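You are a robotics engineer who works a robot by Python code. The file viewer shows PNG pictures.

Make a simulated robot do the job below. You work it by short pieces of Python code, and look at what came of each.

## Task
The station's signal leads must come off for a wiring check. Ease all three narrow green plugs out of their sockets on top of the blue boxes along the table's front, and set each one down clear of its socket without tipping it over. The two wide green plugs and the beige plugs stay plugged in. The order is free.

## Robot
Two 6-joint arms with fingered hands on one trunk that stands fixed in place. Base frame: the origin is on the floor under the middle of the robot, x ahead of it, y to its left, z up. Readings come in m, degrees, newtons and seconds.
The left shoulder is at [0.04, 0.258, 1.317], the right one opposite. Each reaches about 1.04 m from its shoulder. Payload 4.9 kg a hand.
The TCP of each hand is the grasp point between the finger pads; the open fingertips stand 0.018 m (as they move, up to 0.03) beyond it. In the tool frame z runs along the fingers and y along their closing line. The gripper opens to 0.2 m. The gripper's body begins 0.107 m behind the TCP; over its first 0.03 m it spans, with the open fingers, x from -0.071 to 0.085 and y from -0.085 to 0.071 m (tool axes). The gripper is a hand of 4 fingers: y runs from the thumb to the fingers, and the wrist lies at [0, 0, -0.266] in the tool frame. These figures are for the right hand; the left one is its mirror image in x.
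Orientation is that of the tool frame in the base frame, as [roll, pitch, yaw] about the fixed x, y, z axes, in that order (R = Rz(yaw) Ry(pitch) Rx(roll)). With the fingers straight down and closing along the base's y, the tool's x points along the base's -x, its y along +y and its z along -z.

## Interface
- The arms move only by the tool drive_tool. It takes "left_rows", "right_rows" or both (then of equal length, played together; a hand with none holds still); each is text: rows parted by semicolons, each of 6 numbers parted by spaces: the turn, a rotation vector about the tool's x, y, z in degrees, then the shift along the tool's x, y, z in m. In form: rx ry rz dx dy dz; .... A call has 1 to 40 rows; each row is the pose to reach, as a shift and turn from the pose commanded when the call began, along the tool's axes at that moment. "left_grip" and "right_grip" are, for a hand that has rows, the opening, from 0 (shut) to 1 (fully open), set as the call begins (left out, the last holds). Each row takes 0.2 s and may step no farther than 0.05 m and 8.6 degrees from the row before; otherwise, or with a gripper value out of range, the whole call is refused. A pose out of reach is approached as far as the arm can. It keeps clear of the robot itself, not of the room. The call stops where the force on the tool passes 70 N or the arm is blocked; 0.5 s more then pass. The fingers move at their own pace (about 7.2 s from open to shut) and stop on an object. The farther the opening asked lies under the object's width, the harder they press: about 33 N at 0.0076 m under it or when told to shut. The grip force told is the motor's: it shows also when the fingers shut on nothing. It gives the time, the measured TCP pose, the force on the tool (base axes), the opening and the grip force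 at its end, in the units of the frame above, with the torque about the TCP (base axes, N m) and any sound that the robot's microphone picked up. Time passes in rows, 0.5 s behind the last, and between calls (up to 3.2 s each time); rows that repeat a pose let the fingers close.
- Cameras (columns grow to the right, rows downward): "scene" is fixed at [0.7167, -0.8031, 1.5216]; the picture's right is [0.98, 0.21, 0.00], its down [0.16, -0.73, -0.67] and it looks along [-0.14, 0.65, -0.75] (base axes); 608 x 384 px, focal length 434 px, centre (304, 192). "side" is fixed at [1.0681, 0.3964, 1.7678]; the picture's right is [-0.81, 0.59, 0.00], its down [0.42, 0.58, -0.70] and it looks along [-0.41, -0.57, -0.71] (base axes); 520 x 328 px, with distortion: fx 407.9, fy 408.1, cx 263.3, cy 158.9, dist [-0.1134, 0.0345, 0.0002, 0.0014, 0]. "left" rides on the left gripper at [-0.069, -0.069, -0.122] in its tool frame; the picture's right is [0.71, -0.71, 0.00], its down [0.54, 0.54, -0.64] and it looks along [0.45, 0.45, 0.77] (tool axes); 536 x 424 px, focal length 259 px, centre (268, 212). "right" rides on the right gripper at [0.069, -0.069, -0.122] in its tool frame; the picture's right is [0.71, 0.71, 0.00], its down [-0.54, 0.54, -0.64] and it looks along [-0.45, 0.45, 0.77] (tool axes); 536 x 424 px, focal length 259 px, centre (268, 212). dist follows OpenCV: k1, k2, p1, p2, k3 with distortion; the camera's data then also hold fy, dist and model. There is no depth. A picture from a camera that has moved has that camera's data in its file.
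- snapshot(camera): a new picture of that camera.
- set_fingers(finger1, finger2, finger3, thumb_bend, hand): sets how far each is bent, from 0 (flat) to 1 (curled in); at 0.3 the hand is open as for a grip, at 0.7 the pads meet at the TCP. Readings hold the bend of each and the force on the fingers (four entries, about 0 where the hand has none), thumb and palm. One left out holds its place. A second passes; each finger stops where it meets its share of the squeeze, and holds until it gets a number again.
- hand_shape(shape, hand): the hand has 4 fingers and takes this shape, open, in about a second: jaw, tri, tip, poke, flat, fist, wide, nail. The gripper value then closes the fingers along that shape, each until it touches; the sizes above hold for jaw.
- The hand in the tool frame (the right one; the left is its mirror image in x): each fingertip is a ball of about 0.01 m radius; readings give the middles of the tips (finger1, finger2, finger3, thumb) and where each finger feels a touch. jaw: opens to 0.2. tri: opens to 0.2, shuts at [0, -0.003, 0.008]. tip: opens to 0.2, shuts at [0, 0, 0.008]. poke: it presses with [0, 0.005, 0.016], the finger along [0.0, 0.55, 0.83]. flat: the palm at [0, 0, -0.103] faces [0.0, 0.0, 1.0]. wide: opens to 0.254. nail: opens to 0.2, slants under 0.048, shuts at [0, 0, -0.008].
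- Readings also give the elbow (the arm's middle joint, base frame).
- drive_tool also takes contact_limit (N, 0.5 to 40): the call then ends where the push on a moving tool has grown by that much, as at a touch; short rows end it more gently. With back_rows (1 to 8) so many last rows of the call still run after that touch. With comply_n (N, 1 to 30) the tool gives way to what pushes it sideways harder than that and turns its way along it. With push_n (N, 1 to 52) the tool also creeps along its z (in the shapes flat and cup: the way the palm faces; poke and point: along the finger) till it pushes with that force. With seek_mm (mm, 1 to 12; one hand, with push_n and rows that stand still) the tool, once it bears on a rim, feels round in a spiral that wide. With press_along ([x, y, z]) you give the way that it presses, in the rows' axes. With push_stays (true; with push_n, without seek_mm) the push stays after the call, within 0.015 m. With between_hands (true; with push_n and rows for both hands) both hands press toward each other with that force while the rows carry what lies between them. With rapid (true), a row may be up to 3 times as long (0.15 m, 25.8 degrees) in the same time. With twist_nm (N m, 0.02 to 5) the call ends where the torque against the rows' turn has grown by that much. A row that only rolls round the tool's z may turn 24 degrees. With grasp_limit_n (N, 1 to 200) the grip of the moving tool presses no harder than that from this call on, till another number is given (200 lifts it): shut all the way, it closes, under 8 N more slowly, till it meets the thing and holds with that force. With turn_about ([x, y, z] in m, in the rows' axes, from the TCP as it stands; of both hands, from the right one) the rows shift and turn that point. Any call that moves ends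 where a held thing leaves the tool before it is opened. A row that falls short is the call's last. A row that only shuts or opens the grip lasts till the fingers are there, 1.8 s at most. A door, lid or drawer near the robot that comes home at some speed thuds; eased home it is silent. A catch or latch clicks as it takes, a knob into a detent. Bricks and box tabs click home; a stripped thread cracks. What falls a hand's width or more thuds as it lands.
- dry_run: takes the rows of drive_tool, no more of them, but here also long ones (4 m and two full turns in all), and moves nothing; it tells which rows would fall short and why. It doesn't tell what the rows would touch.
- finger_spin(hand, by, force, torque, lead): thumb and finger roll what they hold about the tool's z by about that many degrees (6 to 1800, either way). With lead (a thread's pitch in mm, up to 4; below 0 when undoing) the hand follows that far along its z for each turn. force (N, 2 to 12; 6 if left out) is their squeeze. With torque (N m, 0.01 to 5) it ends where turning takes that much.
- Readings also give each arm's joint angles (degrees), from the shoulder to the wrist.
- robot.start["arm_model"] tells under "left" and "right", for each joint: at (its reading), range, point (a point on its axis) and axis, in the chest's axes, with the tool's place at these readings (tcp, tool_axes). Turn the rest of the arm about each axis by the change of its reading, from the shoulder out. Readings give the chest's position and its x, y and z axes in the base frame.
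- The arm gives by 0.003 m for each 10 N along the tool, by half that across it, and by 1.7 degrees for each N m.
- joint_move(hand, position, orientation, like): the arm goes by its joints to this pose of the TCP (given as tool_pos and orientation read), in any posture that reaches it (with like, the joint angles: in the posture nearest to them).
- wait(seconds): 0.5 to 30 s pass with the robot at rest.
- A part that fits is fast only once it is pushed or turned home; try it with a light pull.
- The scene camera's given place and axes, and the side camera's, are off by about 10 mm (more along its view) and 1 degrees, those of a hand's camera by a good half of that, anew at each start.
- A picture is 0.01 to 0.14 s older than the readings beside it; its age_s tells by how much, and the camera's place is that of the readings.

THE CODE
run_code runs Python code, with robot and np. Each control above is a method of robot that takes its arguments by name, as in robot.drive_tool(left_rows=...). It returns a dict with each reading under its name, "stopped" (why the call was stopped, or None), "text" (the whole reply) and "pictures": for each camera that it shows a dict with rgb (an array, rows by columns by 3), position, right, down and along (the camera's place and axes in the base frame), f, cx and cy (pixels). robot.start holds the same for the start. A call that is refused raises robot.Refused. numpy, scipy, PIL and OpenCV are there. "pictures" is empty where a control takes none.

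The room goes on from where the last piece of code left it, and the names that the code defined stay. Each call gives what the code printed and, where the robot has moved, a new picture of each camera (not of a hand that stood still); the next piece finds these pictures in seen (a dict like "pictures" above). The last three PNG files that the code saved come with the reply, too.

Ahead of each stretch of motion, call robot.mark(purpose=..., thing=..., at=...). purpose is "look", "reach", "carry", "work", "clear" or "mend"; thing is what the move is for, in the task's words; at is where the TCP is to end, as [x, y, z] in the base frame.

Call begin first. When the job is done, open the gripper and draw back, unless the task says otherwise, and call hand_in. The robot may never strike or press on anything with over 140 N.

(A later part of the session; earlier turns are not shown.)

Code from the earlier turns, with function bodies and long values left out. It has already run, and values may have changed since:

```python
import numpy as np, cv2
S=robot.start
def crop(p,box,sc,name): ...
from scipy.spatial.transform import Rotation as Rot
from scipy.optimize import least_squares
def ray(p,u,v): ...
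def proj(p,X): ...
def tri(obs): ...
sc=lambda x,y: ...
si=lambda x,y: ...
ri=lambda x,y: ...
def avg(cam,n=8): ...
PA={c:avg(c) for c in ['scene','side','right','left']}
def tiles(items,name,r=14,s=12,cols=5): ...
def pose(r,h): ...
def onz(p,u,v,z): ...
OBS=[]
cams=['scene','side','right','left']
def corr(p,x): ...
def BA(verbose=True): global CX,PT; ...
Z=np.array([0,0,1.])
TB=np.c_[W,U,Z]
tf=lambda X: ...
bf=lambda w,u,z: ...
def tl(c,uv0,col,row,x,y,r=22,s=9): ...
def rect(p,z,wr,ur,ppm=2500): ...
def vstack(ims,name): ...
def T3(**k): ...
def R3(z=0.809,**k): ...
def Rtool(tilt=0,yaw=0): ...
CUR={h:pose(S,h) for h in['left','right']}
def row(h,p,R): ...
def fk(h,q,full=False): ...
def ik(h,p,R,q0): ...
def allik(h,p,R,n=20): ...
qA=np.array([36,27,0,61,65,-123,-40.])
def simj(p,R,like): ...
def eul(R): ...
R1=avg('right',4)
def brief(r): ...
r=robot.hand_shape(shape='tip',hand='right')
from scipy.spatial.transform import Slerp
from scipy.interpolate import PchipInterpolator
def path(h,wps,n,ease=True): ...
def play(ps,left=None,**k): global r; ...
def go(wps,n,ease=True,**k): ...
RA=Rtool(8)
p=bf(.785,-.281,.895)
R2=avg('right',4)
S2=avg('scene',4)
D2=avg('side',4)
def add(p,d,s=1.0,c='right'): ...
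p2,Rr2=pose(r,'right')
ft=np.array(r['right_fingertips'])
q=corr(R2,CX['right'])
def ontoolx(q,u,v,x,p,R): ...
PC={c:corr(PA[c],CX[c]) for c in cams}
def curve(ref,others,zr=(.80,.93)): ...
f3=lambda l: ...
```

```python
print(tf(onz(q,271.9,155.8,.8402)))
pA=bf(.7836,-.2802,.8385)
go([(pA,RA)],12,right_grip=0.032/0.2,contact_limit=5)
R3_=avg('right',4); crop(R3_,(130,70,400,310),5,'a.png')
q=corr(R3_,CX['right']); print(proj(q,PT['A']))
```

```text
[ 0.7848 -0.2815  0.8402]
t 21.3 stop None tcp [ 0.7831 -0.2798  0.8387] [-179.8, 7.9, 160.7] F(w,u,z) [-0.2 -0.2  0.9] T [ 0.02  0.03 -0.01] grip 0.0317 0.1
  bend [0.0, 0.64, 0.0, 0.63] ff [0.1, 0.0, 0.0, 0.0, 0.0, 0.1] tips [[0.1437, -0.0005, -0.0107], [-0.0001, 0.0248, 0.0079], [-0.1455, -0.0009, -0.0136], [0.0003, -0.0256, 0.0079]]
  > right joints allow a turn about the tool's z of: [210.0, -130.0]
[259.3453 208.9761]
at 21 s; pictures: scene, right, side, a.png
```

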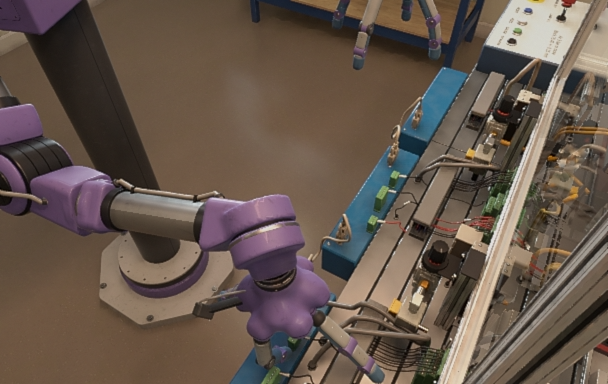

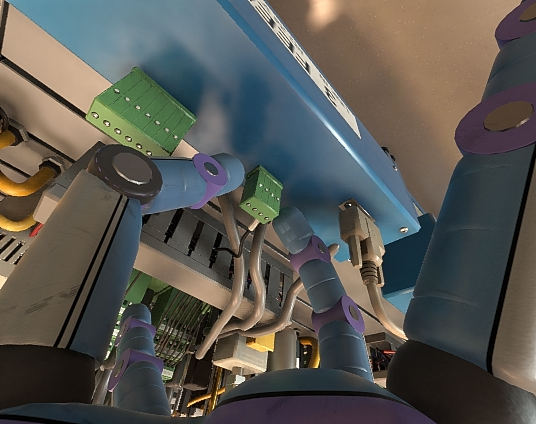

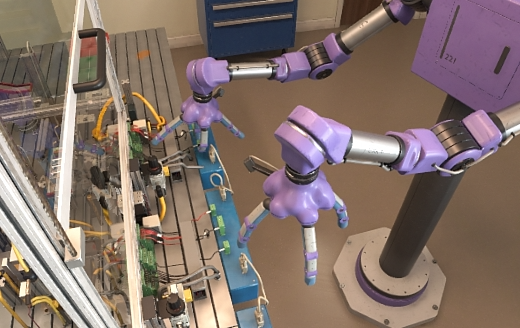

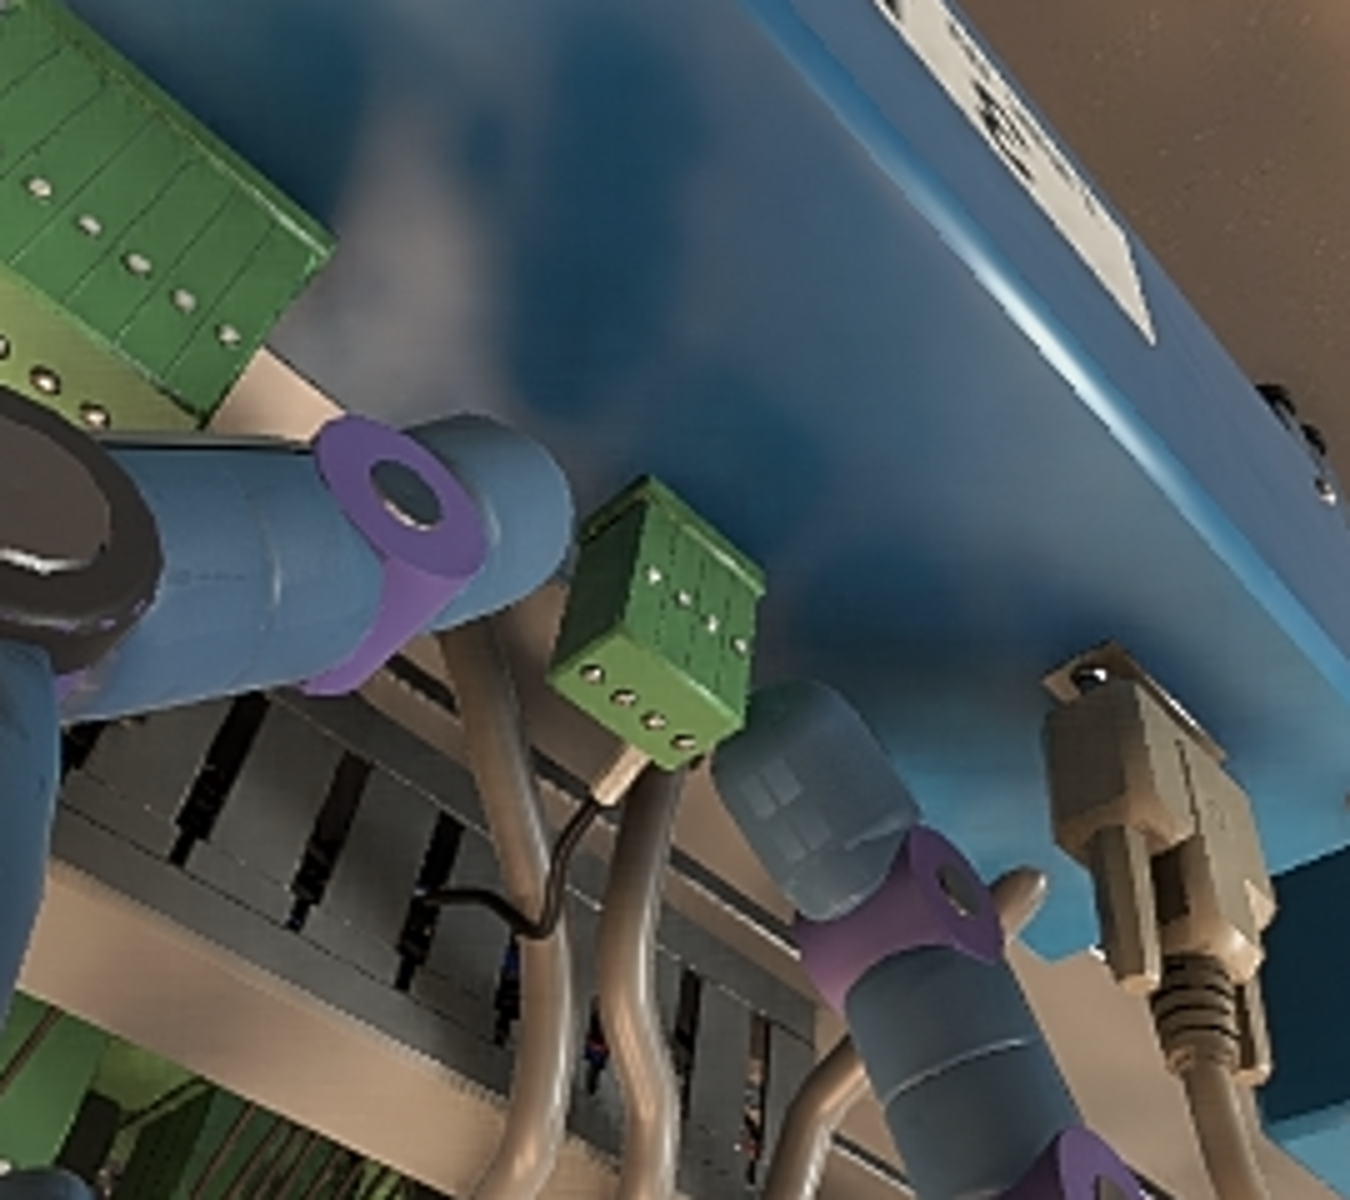

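```python
add(R3_,{'A':(259.3,210.1)})
play([CUR['right']]*3,right_grip=0.0,grasp_limit_n=25)
assert 0.016<r['right_grip_width']<0.024
robot.mark(purpose='work',thing='narrow green plug on the right blue box',at=(pA+[0,0,.02]).round(4).tolist())
go([(pA+[0,0,.020],RA)],14,contact_limit=28)
R4=avg('right',4); crop(R4,(130,70,400,310),5,'a.png')
```

```text
t 23.8 stop None tcp [ 0.7833 -0.2795  0.8383] [-179.9, 8.1, 160.6] F(w,u,z) [ 4.   0.6 -0.6] T [ 0.03 -0.04  0.04] grip 0.0171 25.5
  bend [0.24, 0.67, 0.22, 0.66] ff [0.1, 21.8, 3.0, 0.0, 20.5, 0.0] tips [[0.1191, 0.0, 0.006], [-0.0006, 0.0188, 0.0079], [-0.1207, 0.0001, 0.0043], [-0.0003, -0.0165, 0.0065]]
  > left_mean force: [0.04, -0.02, -0.06]
  > right_mean force: [0.58, 0.12, -0.04]
  > right_touch: [-, [0.0006, 0.0106, 0.0077], [-0.1136, 0.0001, 0.0034], [-0.0001, -0.0103, 0.0067]]
  > right joints allow a turn about the tool's z of: [210.0, -130.0]
t 27.4 stop None tcp [ 0.7832 -0.2795  0.8584] [-179.8, 7.9, 160.7] F(w,u,z) [ 0.8 -0.1 -0.1] T [0.01 0.01 0.02] grip 0.0171 25.0
  bend [0.24, 0.67, 0.26, 0.66] ff [0.1, 22.4, 0.0, 0.0, 22.4, 0.1] tips [[0.1191, 0.0, 0.006], [-0.0006, 0.0188, 0.0079], [-0.116, -0.0004, 0.0058], [-0.0003, -0.0165, 0.0065]]
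  > right_touch: [-, [-0.0005, 0.0113, 0.0082], -, [0.0004, -0.0092, 0.0069]]
  > right joints allow a turn about the tool's z of: [210.0, -130.0]
  > heard: pop
at 27 s; pictures: scene, right, side, a.png
```

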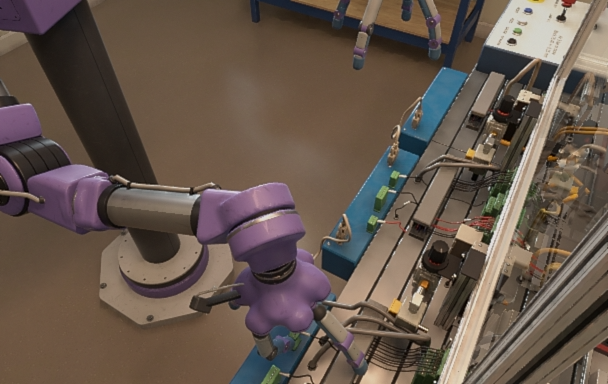

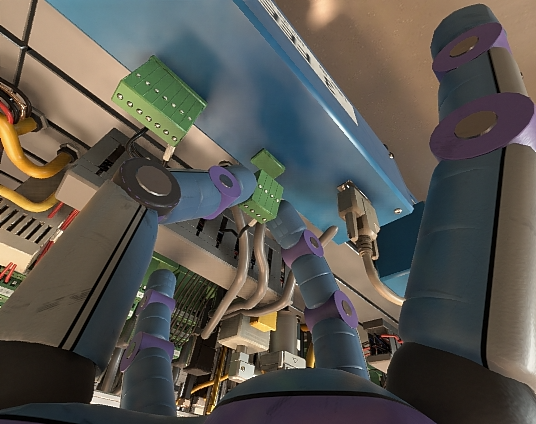

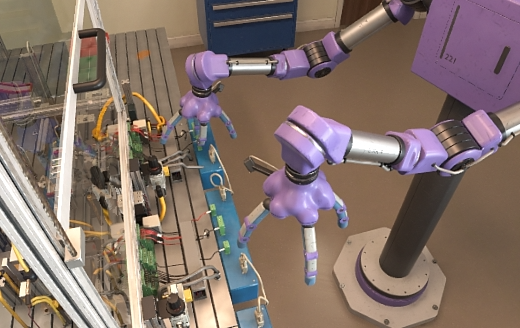

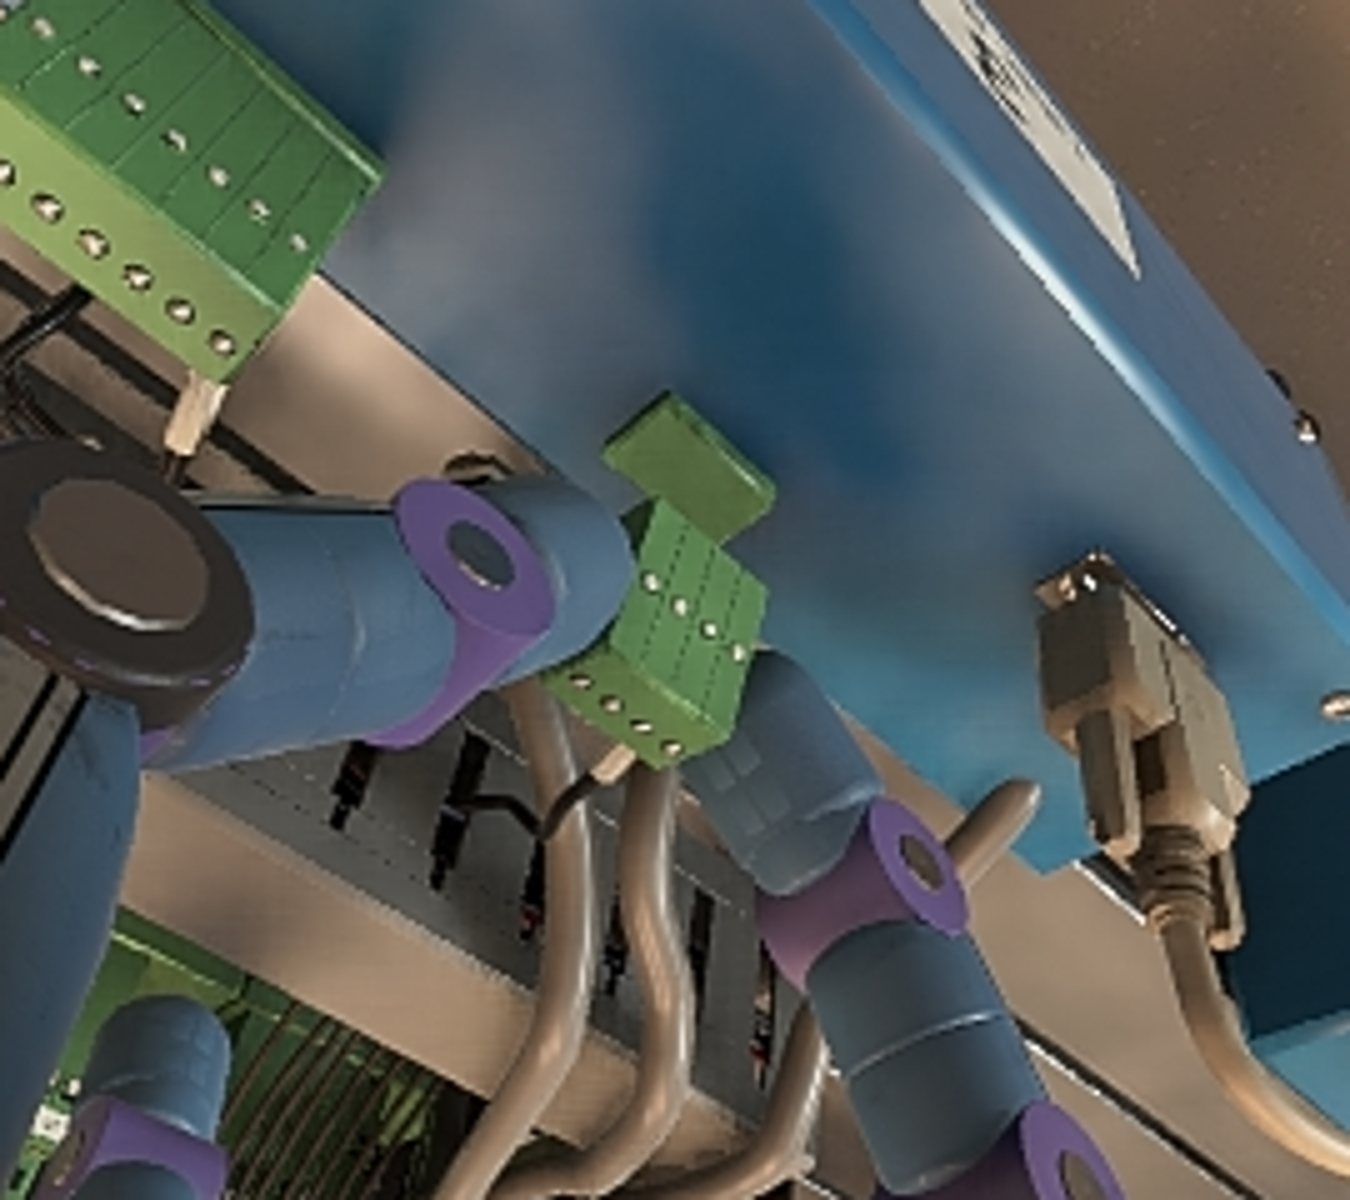

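```python
BA(False); PC={c:corr(PA[c],CX[c]) for c in cams}
c5=lambda l:np.array([(130+x/5,70+y/5) for x,y in l])
SG=np.array([[-1,-1,0],[-1,1,0],[1,1,0],[1,-1,0],[-1,-1,-1],[-1,1,-1],[1,1,-1],[1,-1,-1]])
q3=corr(R3_,CX['right']); uv3=c5([(619,632),(746,718),(672,772),(549,680),(648,500),(757,597)])
s=least_squares(lambda x:(proj(q3,(np.r_[x[:2],PT['A'][2]]+SG[:6]*x[2:5])@TB.T)-uv3).ravel(),[.785,-.28,.006,.01,.028]); print(s.x,PT['A'][2],s.fun.round(1)); DIM=s.x[2:5]; A0=np.r_[s.x[:2],PT['A'][2]]
def fitplug(p,uv,idx,c0,sz=.001):
    q=corr(p,CX['right'])
    def f(x):
        L=SG[idx]*DIM+[0,0,.01]
        return np.r_[(proj(q,(x[:3]+Rot.from_rotvec(x[3:]).apply(L))@TB.T)-uv).ravel()/.5,(x[2]-c0[2])/sz]
    s=least_squares(f,np.r_[c0,0,0,0]); print('pinch pt',s.x[:3],'rot about w,u,z',np.degrees(s.x[3:]).round(1),s.fun.round(1)); return s.x
xA=fitplug(R4,c5([(606,645),(731,735),(660,772),(543,680),(661,497),(768,595)]),[0,1,2,3,4,5],A0+[0,0,.01])
fs=[robot.snapshot(camera='side') for i in range(12)]
print(tf(np.mean([f['right_ft_force'] for f in fs],0)) if 'right_ft_force' in fs[0] else fs[0]['text'])
crop(R4,(210,140,310,250),11,'a.png')
crop(avg('side',4),(160,100,240,170),14,'b.png')
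crop(avg('scene',4),(250,290,380,384),9,'c.png')
```

```text
[ 0.7858 -0.2803  0.0065  0.0103  0.0245] 0.8406166016491965 [ 0.4 -0.8 -0.4  1.3 -0.3 -0.5 -0.   0.   0.   0.3  0.2 -0.3]
pinch pt [ 0.7862 -0.2796  0.8502] rot about w,u,z [-0.1 10.2 -0.2] [ 0.7 -0.9  0.2  1.6  0.4 -1.1 -1.1  0.1 -0.8  0.6  0.6 -0.2 -0.4]
taken
at 27 s; pictures: a.png, b.png, c.png
```

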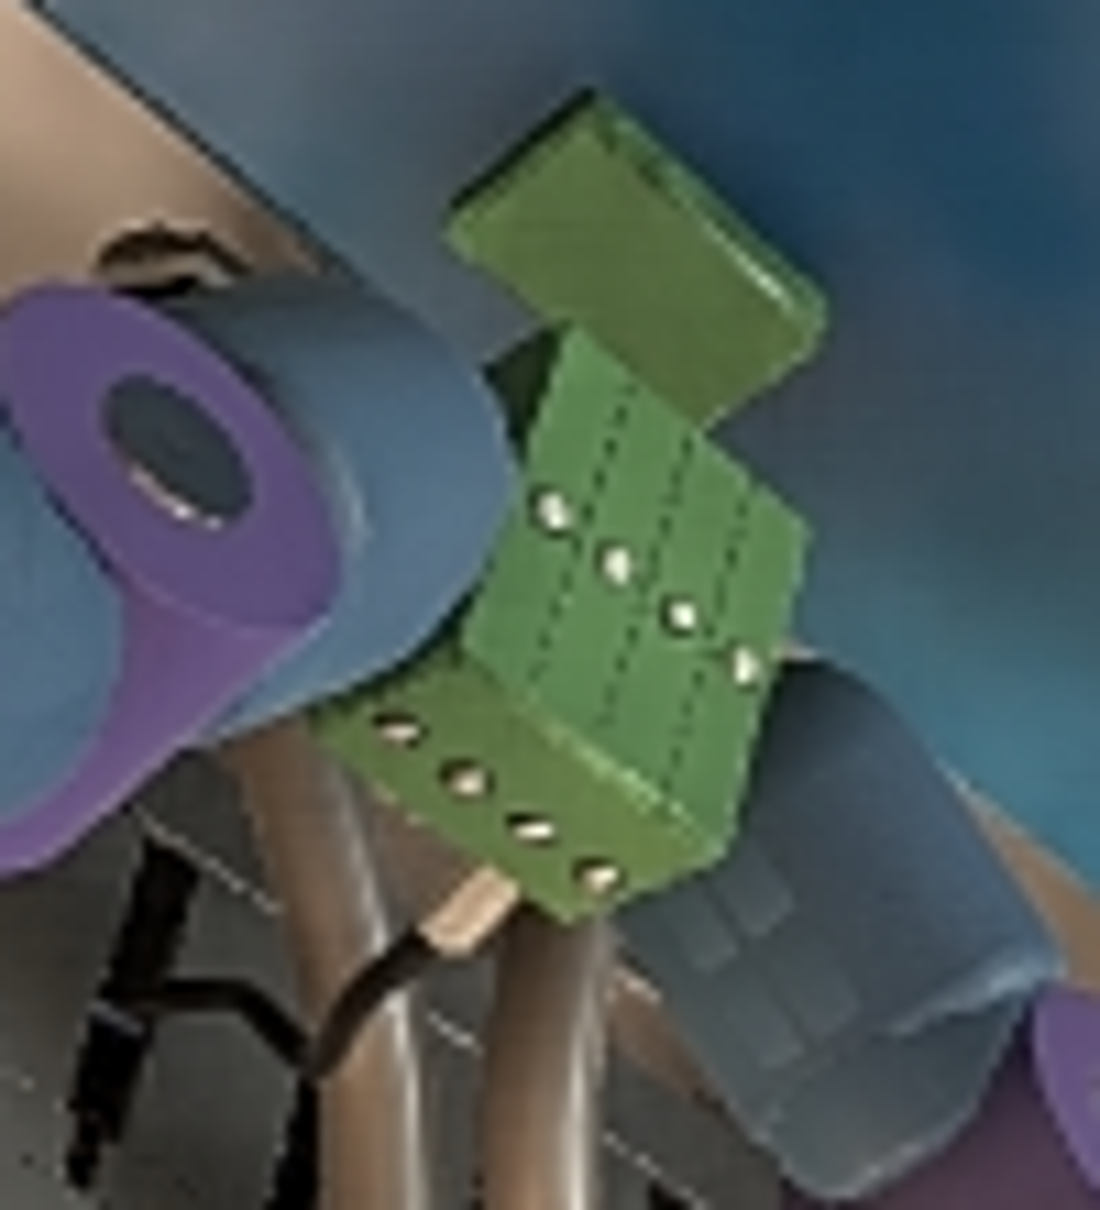

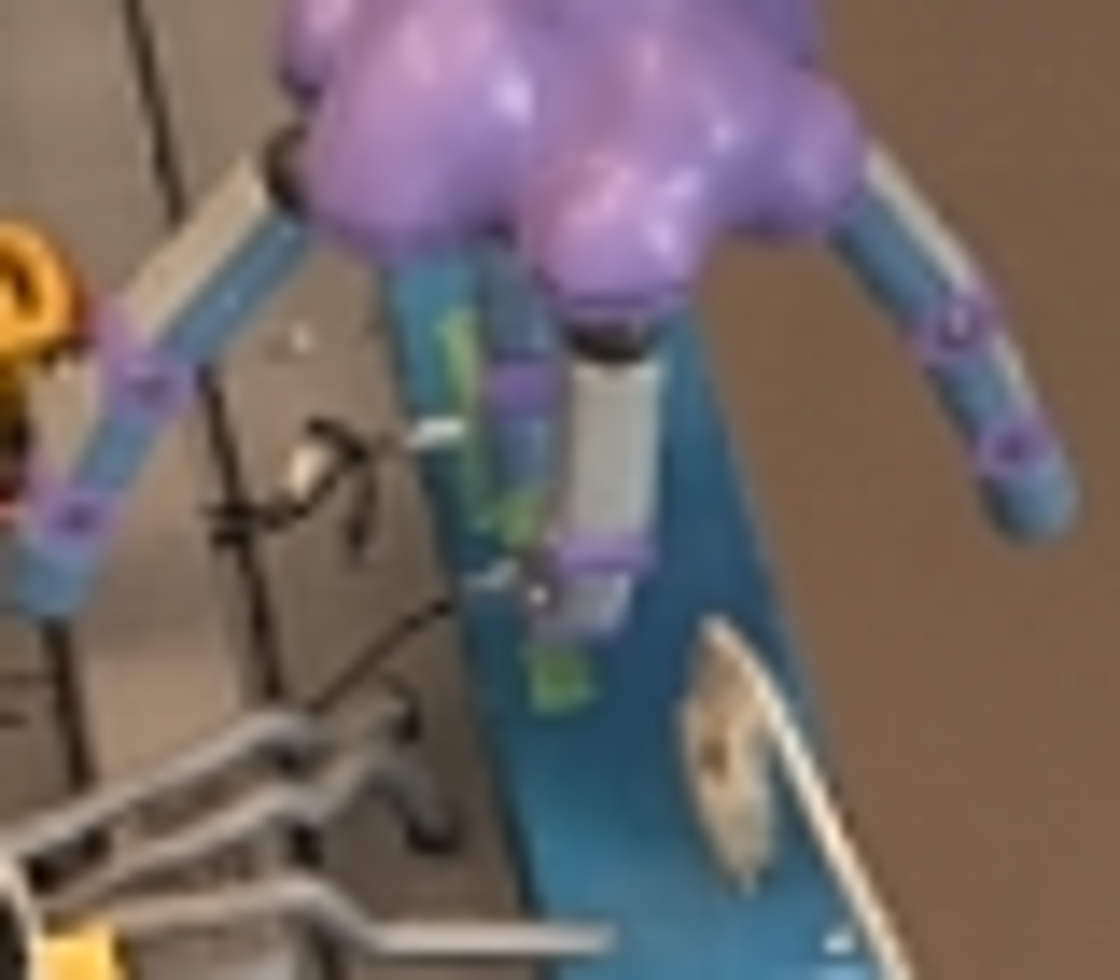

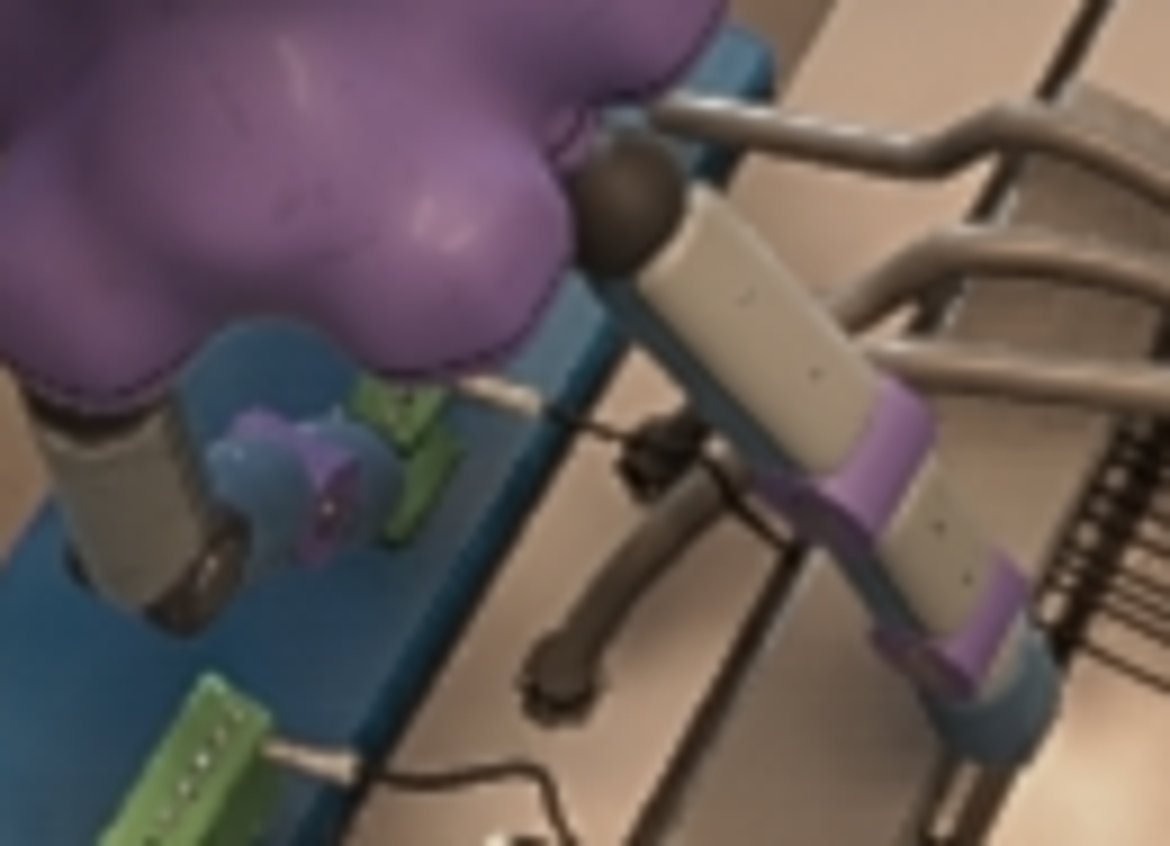

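```python
q2=corr(R2,CX['right']);q3=corr(R3_,CX['right']);q4=corr(R4,CX['right'])
def TT(*o): X,e=tri(o); return tf(X),np.array(e).tolist()
k5=lambda q,x,y:(q,130+x/5,70+y/5)
s5=lambda x,y:(PC['scene'],230+x/5,130+y/5)
s9=lambda x,y:(PC['scene'],250+x/9,290+y/9)
print('sleeve0',TT(k5(q3,603,800),s5(402,1041),(q2,789/3,533/3)))
print('bend0',TT(k5(q3,541,933),s5(492,1050),(q2,757/3,609/3)))
print('anch0',TT(k5(q3,423,897),s5(535,1102),(q2,697/3,605/3)))
print('sleeve1',TT(k5(q4,602,777),s9(540,407)))
print('bend1',TT(k5(q4,543,835),s9(705,455)))
print('anch1',TT(k5(q4,455,803),s9(790,548)))
print('sock top corner',TT(k5(q3,648,490),k5(q4,670,401),(q2,232+349/9,117+65/9)))
print('sock bottom corner',TT(k5(q3,649,475),k5(q4,670,390),(q2,232+350/9,117+47/9),(PC['right'],*tl(0,(249.4,209.4),2,0,977,41))))
```

```text
sleeve0 (array([ 0.8082, -0.2689,  0.8359]), [[-0.3, -0.6], [-0.2, 0.2], [0.4, 0.8]])
bend0 (array([ 0.8351, -0.257 ,  0.8392]), [[-0.3, -1.3], [-0.1, -0.4], [-0.3, 0.8]])
anch0 (array([ 0.8548, -0.2656,  0.8312]), [[1.6, 1.3], [-0.6, 1.8], [0.8, 0.9]])
sleeve1 (array([ 0.8082, -0.2696,  0.852 ]), [[-0.9, -0.8], [0.1, -0.5]])
bend1 (array([ 0.8361, -0.259 ,  0.8417]), [[-0.3, -0.3], [0.0, -0.2]])
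anch1 (array([ 0.8558, -0.2637,  0.8293]), [[1.4, 1.3], [-0.3, 1.0]])
sock top corner (array([ 0.7755, -0.2935,  0.8201]), [[-0.1, -0.0], [-1.4, -0.3], [1.3, 0.3]])
sock bottom corner (array([ 0.7769, -0.2929,  0.8143]), [[0.0, -0.6], [-1.2, -0.9], [1.1, 0.5], [0.0, 0.4]])
at 27 s; pictures: none, as the robot has not moved
```

```python
def held(x):
    p,R=CUR['right']; return R.T@(bf(*x[:3])-p), R.T@TB@Rot.from_rotvec(x[3:]).as_matrix()
def place(H,pt,yaw):
    R=Rot.from_rotvec(Z*np.radians(yaw)).as_matrix()@TB@H[1].T
    return bf(*pt)-R@H[0],R
HA=held(xA)
w1=place(HA,(.7875,-.255,.848),-14); w2=place(HA,(.789,-.237,.834),-24)
print(ik('right',*w2,qA),eul(w2[1]))
robot.mark(purpose='carry',thing='narrow green plug on the right blue box',at=(w2[0]-[0,0,.008]).round(4).tolist())
go([w1,w2],14,contact_limit=5)
R5=avg('right',4); crop(R5,(130,70,400,310),5,'a.png')
crop(avg('side',4),(160,100,240,170),14,'b.png')
crop(avg('scene',4),(250,290,380,384),9,'c.png')
```

```text
(array([  24.0035,   21.4543,    0.    ,   81.6115,   45.5316, -112.3571,
        -15.0276]), np.float64(5.132404748095159e-16), np.float64(44.454298541160426)) [179.97, 18.18, 136.72]
t 30.6 stop None tcp [ 0.7838 -0.2363  0.8424] [179.9, 18.2, 136.9] F(w,u,z) [0.2 0.2 0.3] T [ 0.01 -0.02 -0.04] grip 0.0171 25.3
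  bend [0.24, 0.67, 0.26, 0.66] ff [0.0, 22.4, 0.0, 0.0, 22.6, 0.0] tips [[0.1191, 0.0, 0.006], [-0.0006, 0.0188, 0.0079], [-0.116, -0.0004, 0.0058], [-0.0003, -0.0165, 0.0065]]
  > right_touch: [-, [-0.0001, 0.0113, 0.0073], -, [0.0, -0.0095, 0.0066]]
  > right joints allow a turn about the tool's z of: [180.0, -150.0]
at 31 s; pictures: scene, right, side, a.png, b.png, c.png
```

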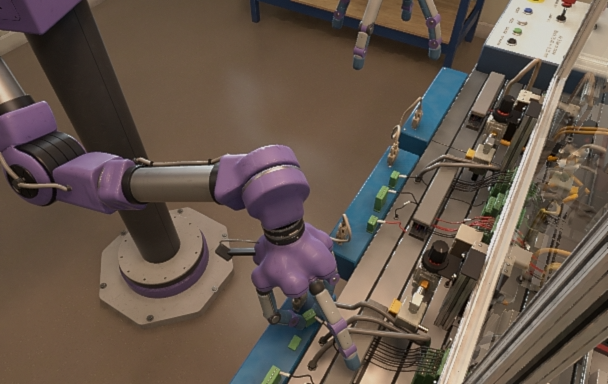

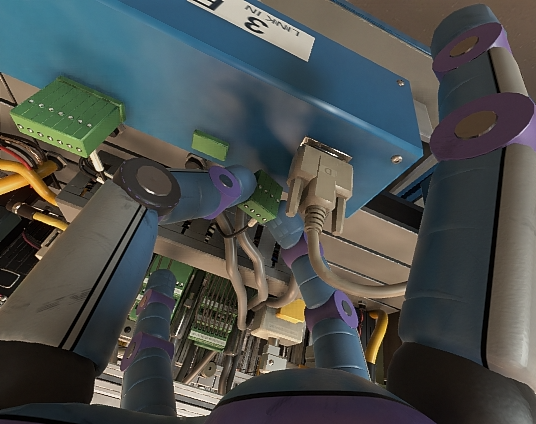

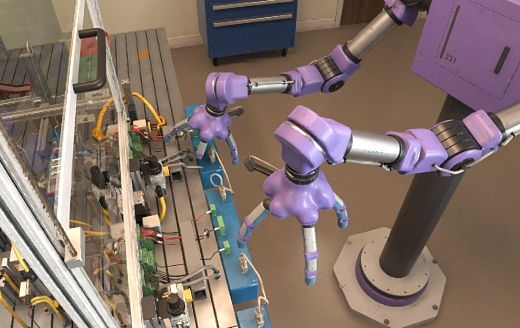

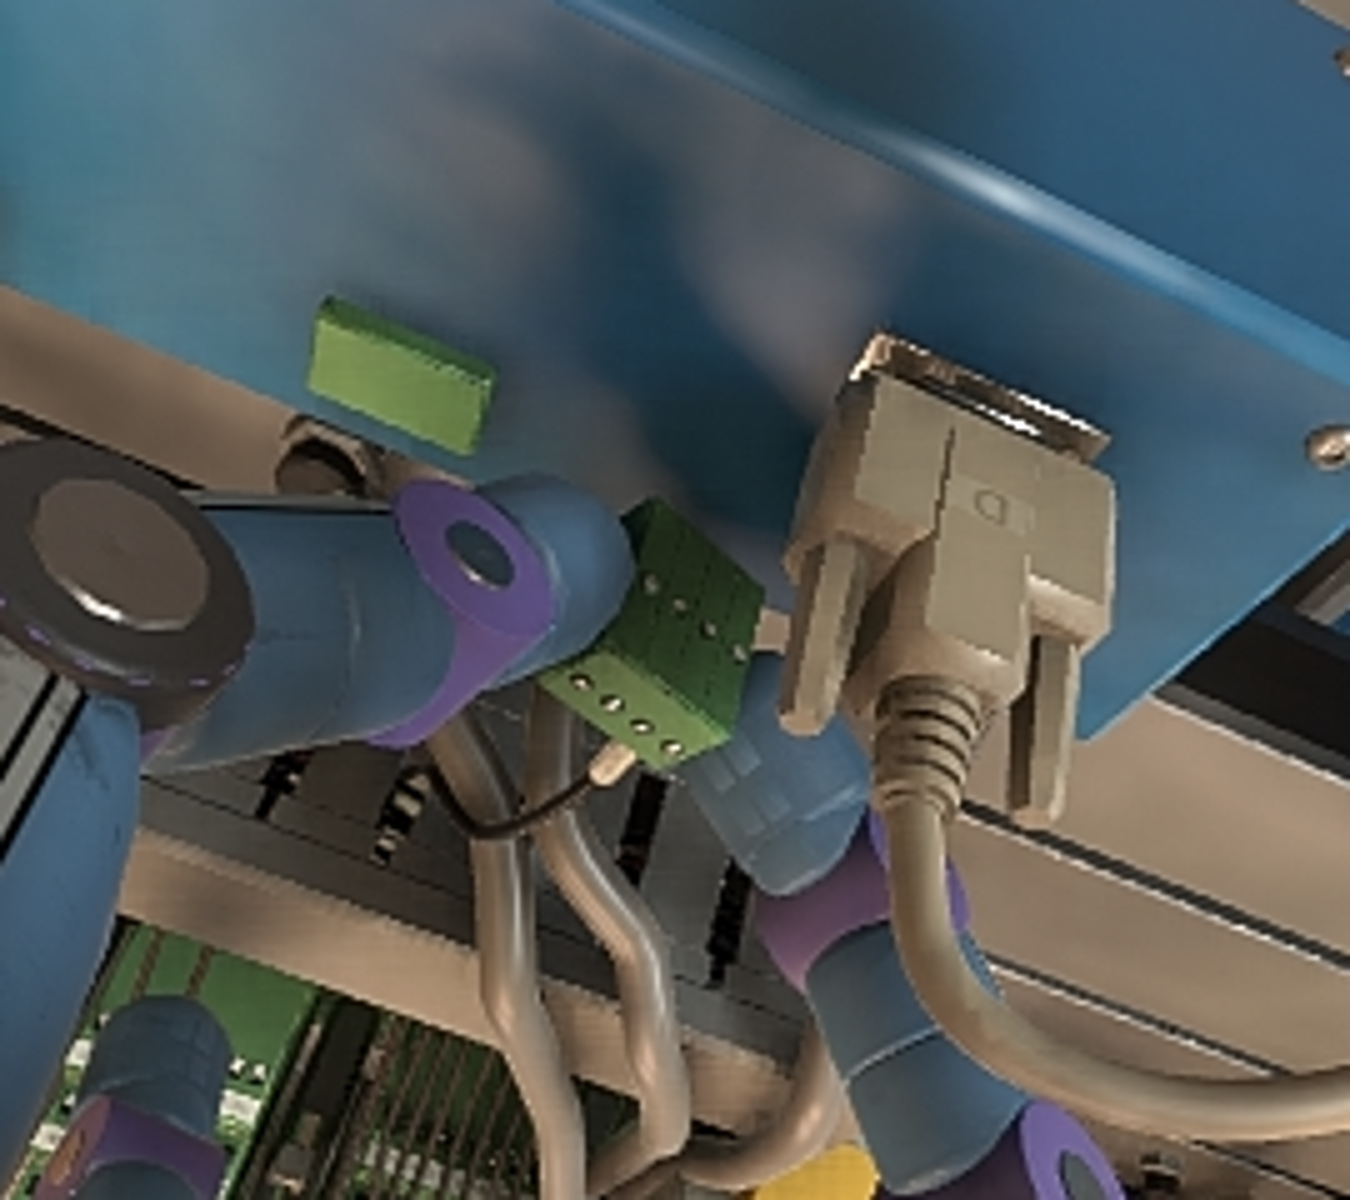

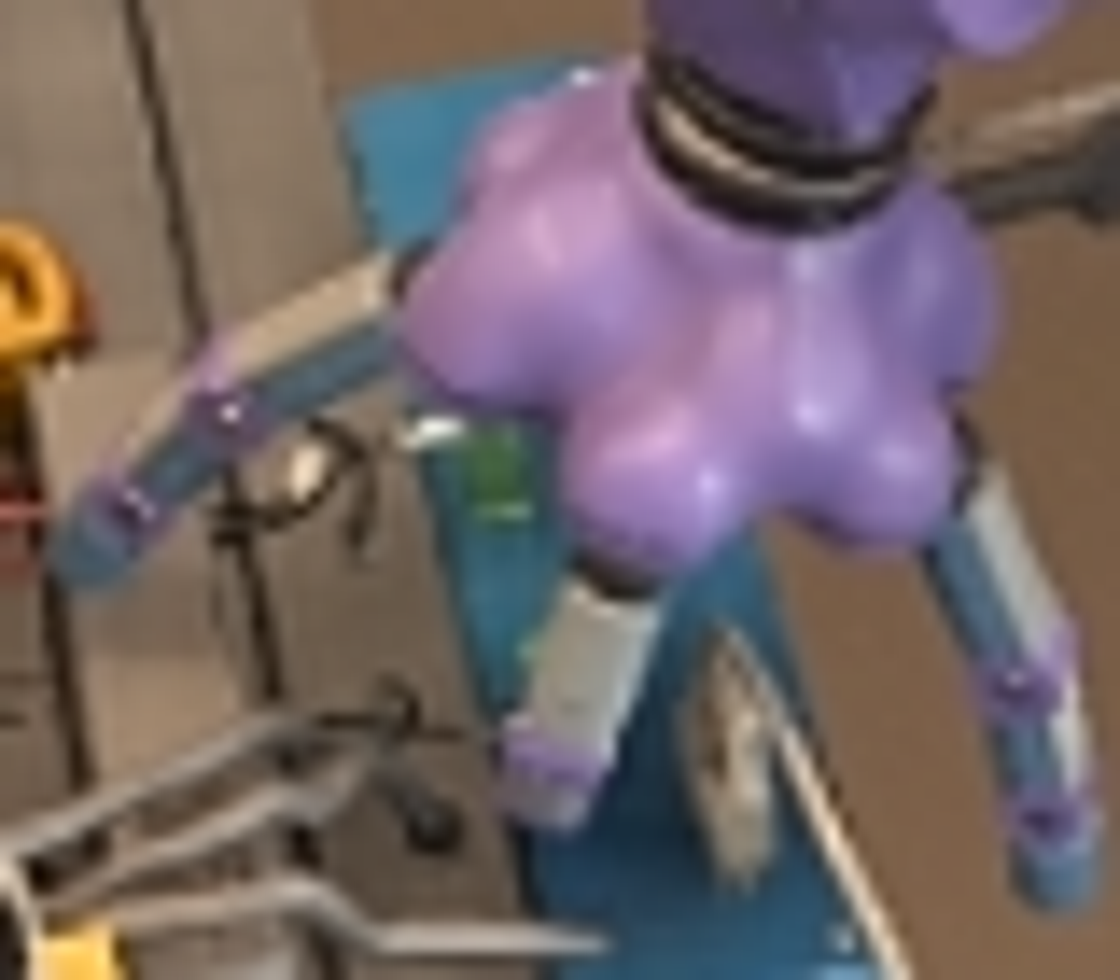

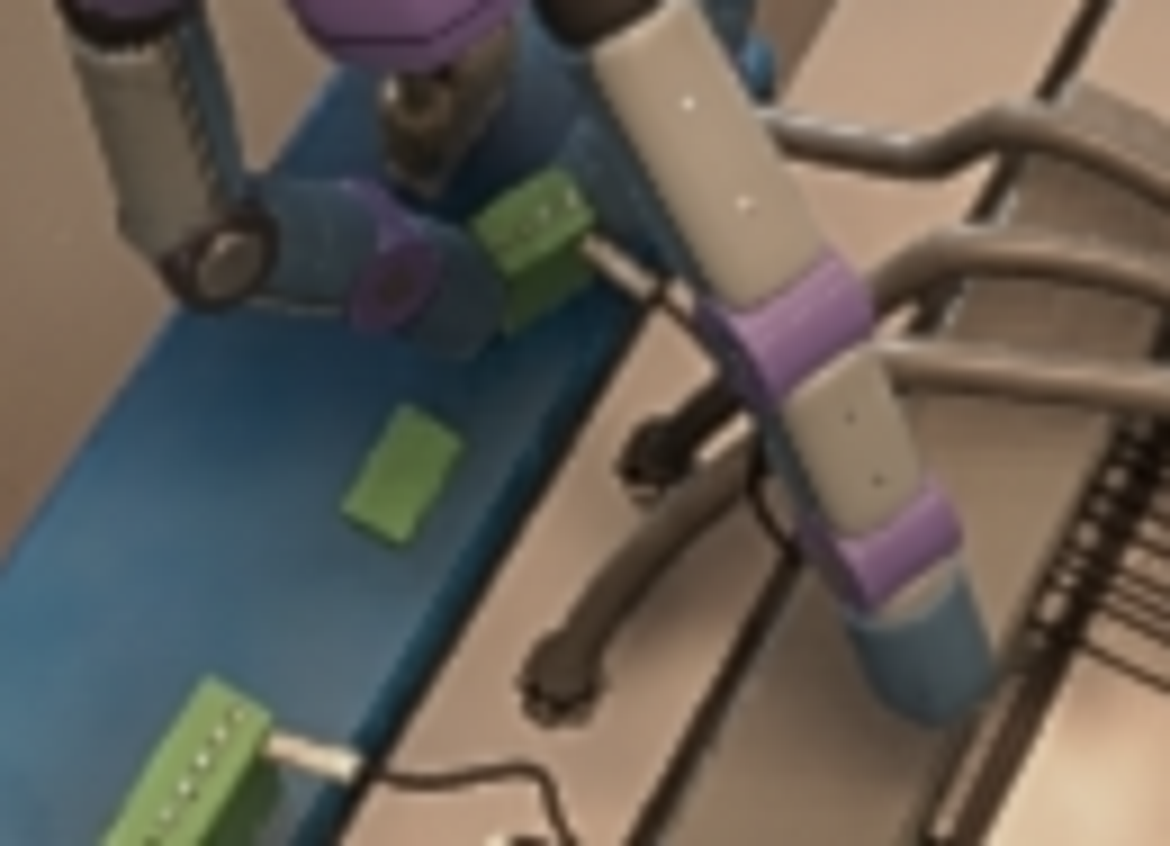

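```python
go([(w2[0]-[0,0,.013],w2[1])],15,ease=False,contact_limit=2)
R6=avg('right',4); crop(R6,(130,70,400,310),5,'a.png')
```

```text
t 34.0 stop stopped in row 15 (right hand): the force on the tool changed by as much as was asked; the commanded pose now lies on the row's line, as far along as the tool got tcp [ 0.7845 -0.2368  0.8319] [179.9, 18.1, 137.0] F(w,u,z) [-1.   0.2  1.2] T [ 0.    0.   -0.03] grip 0.0171 25.2
  bend [0.26, 0.67, 0.26, 0.66] ff [0.0, 23.4, 0.0, 0.0, 23.6, 0.0] tips [[0.1168, -0.0001, 0.0071], [-0.0006, 0.0188, 0.0079], [-0.116, -0.0004, 0.0058], [0.0, -0.0163, 0.0067]]
  > right_touch: [-, [0.0005, 0.0107, 0.0081], -, [-0.0001, -0.0099, 0.0067]]
  > right joints allow a turn about the tool's z of: [180.0, -150.0]
  > stopped in row 15 (right hand): the force on the tool changed by as much as was asked; the commanded pose now lies on the row's line, as far along as the tool got
at 34 s; pictures: scene, right, side, a.png
```

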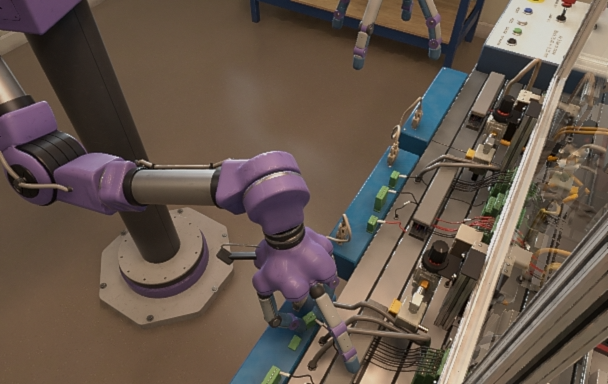

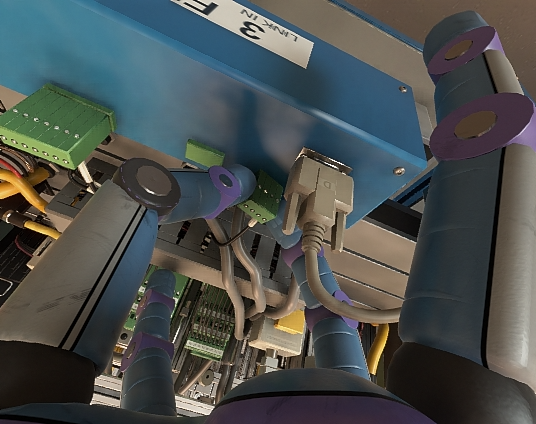

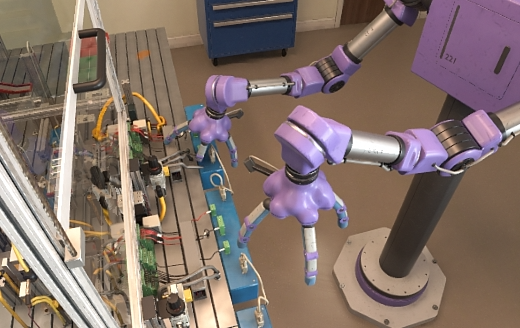

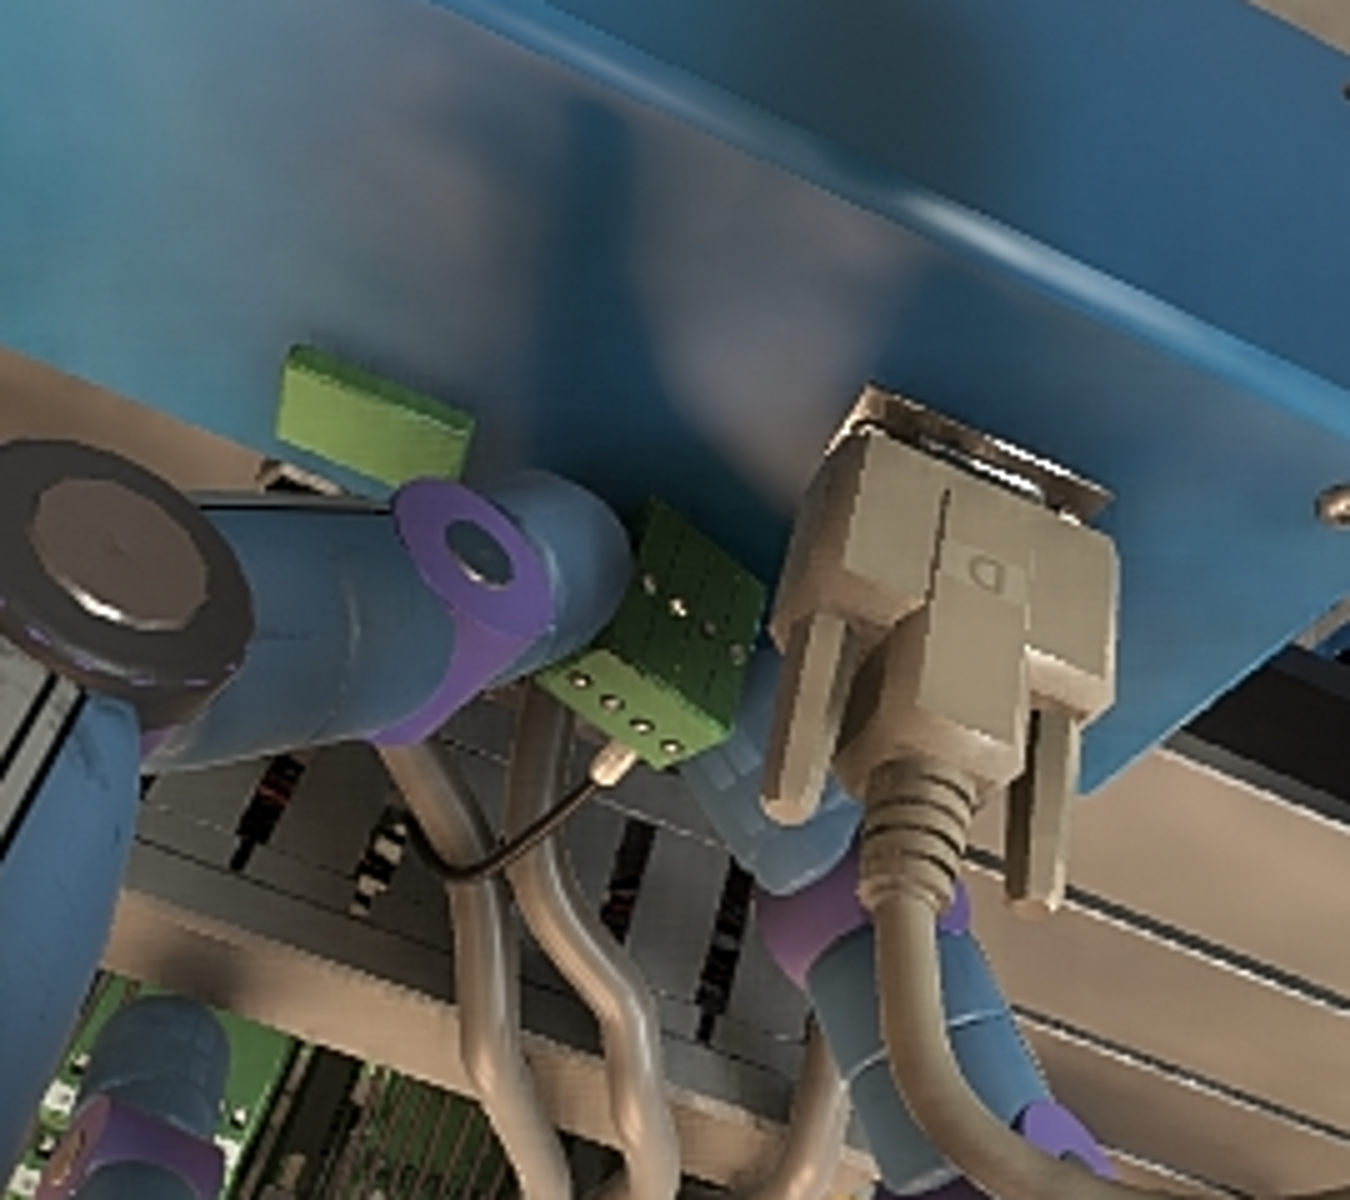

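```python
CUR['right']=(np.r_[w2[0][:2],CUR['right'][0][2]],w2[1])
pu=CUR['right'][0]+[0,0,.05]
robot.mark(purpose='clear',thing='narrow green plug on the right blue box',at=pu.round(4).tolist())
play([CUR['right']]*2,right_grip=0.034/0.2)
assert r['right_grip_width']>.03
go([(pu,w2[1])],8)
R7=avg('right',4); crop(R7,(130,70,400,310),5,'a.png')
crop(avg('scene',4),(250,290,380,384),9,'c.png')
```

```text
t 35.6 stop None tcp [ 0.7845 -0.2368  0.8317] [179.9, 18.1, 137.0] F(w,u,z) [0.3 0.3 0.2] T [ 0.01 -0.01 -0.01] grip 0.0353 0.0
  bend [0.0, 0.63, 0.0, 0.63] ff [0.1, 0.0, 0.1, 0.0, 0.1, 0.1] tips [[0.1451, 0.0003, -0.0134], [-0.0003, 0.0266, 0.0078], [-0.1448, -0.0002, -0.0124], [-0.0003, -0.0272, 0.0072]]
  > left_mean force: [0.02, -0.04, -0.05]
  > right_mean force: [-0.1, 0.06, 0.52]
  > right joints allow a turn about the tool's z of: [180.0, -150.0]
t 37.6 stop None tcp [ 0.7863 -0.2353  0.8812] [179.9, 18.1, 137.0] F(w,u,z) [ 0.4 -0.1  0.4] T [-0.    0.04 -0.01] grip 0.0353 0.0
  bend [0.0, 0.63, 0.0, 0.63] ff [0.0, 0.0, 0.0, 0.0, 0.1, 0.0] tips [[0.1451, 0.0003, -0.0134], [-0.0003, 0.0266, 0.0078], [-0.1457, 0.0004, -0.0128], [-0.0003, -0.0272, 0.0072]]
  > right joints allow a turn about the tool's z of: [180.0, -160.0]
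at 38 s; pictures: scene, right, side, a.png, c.png
```

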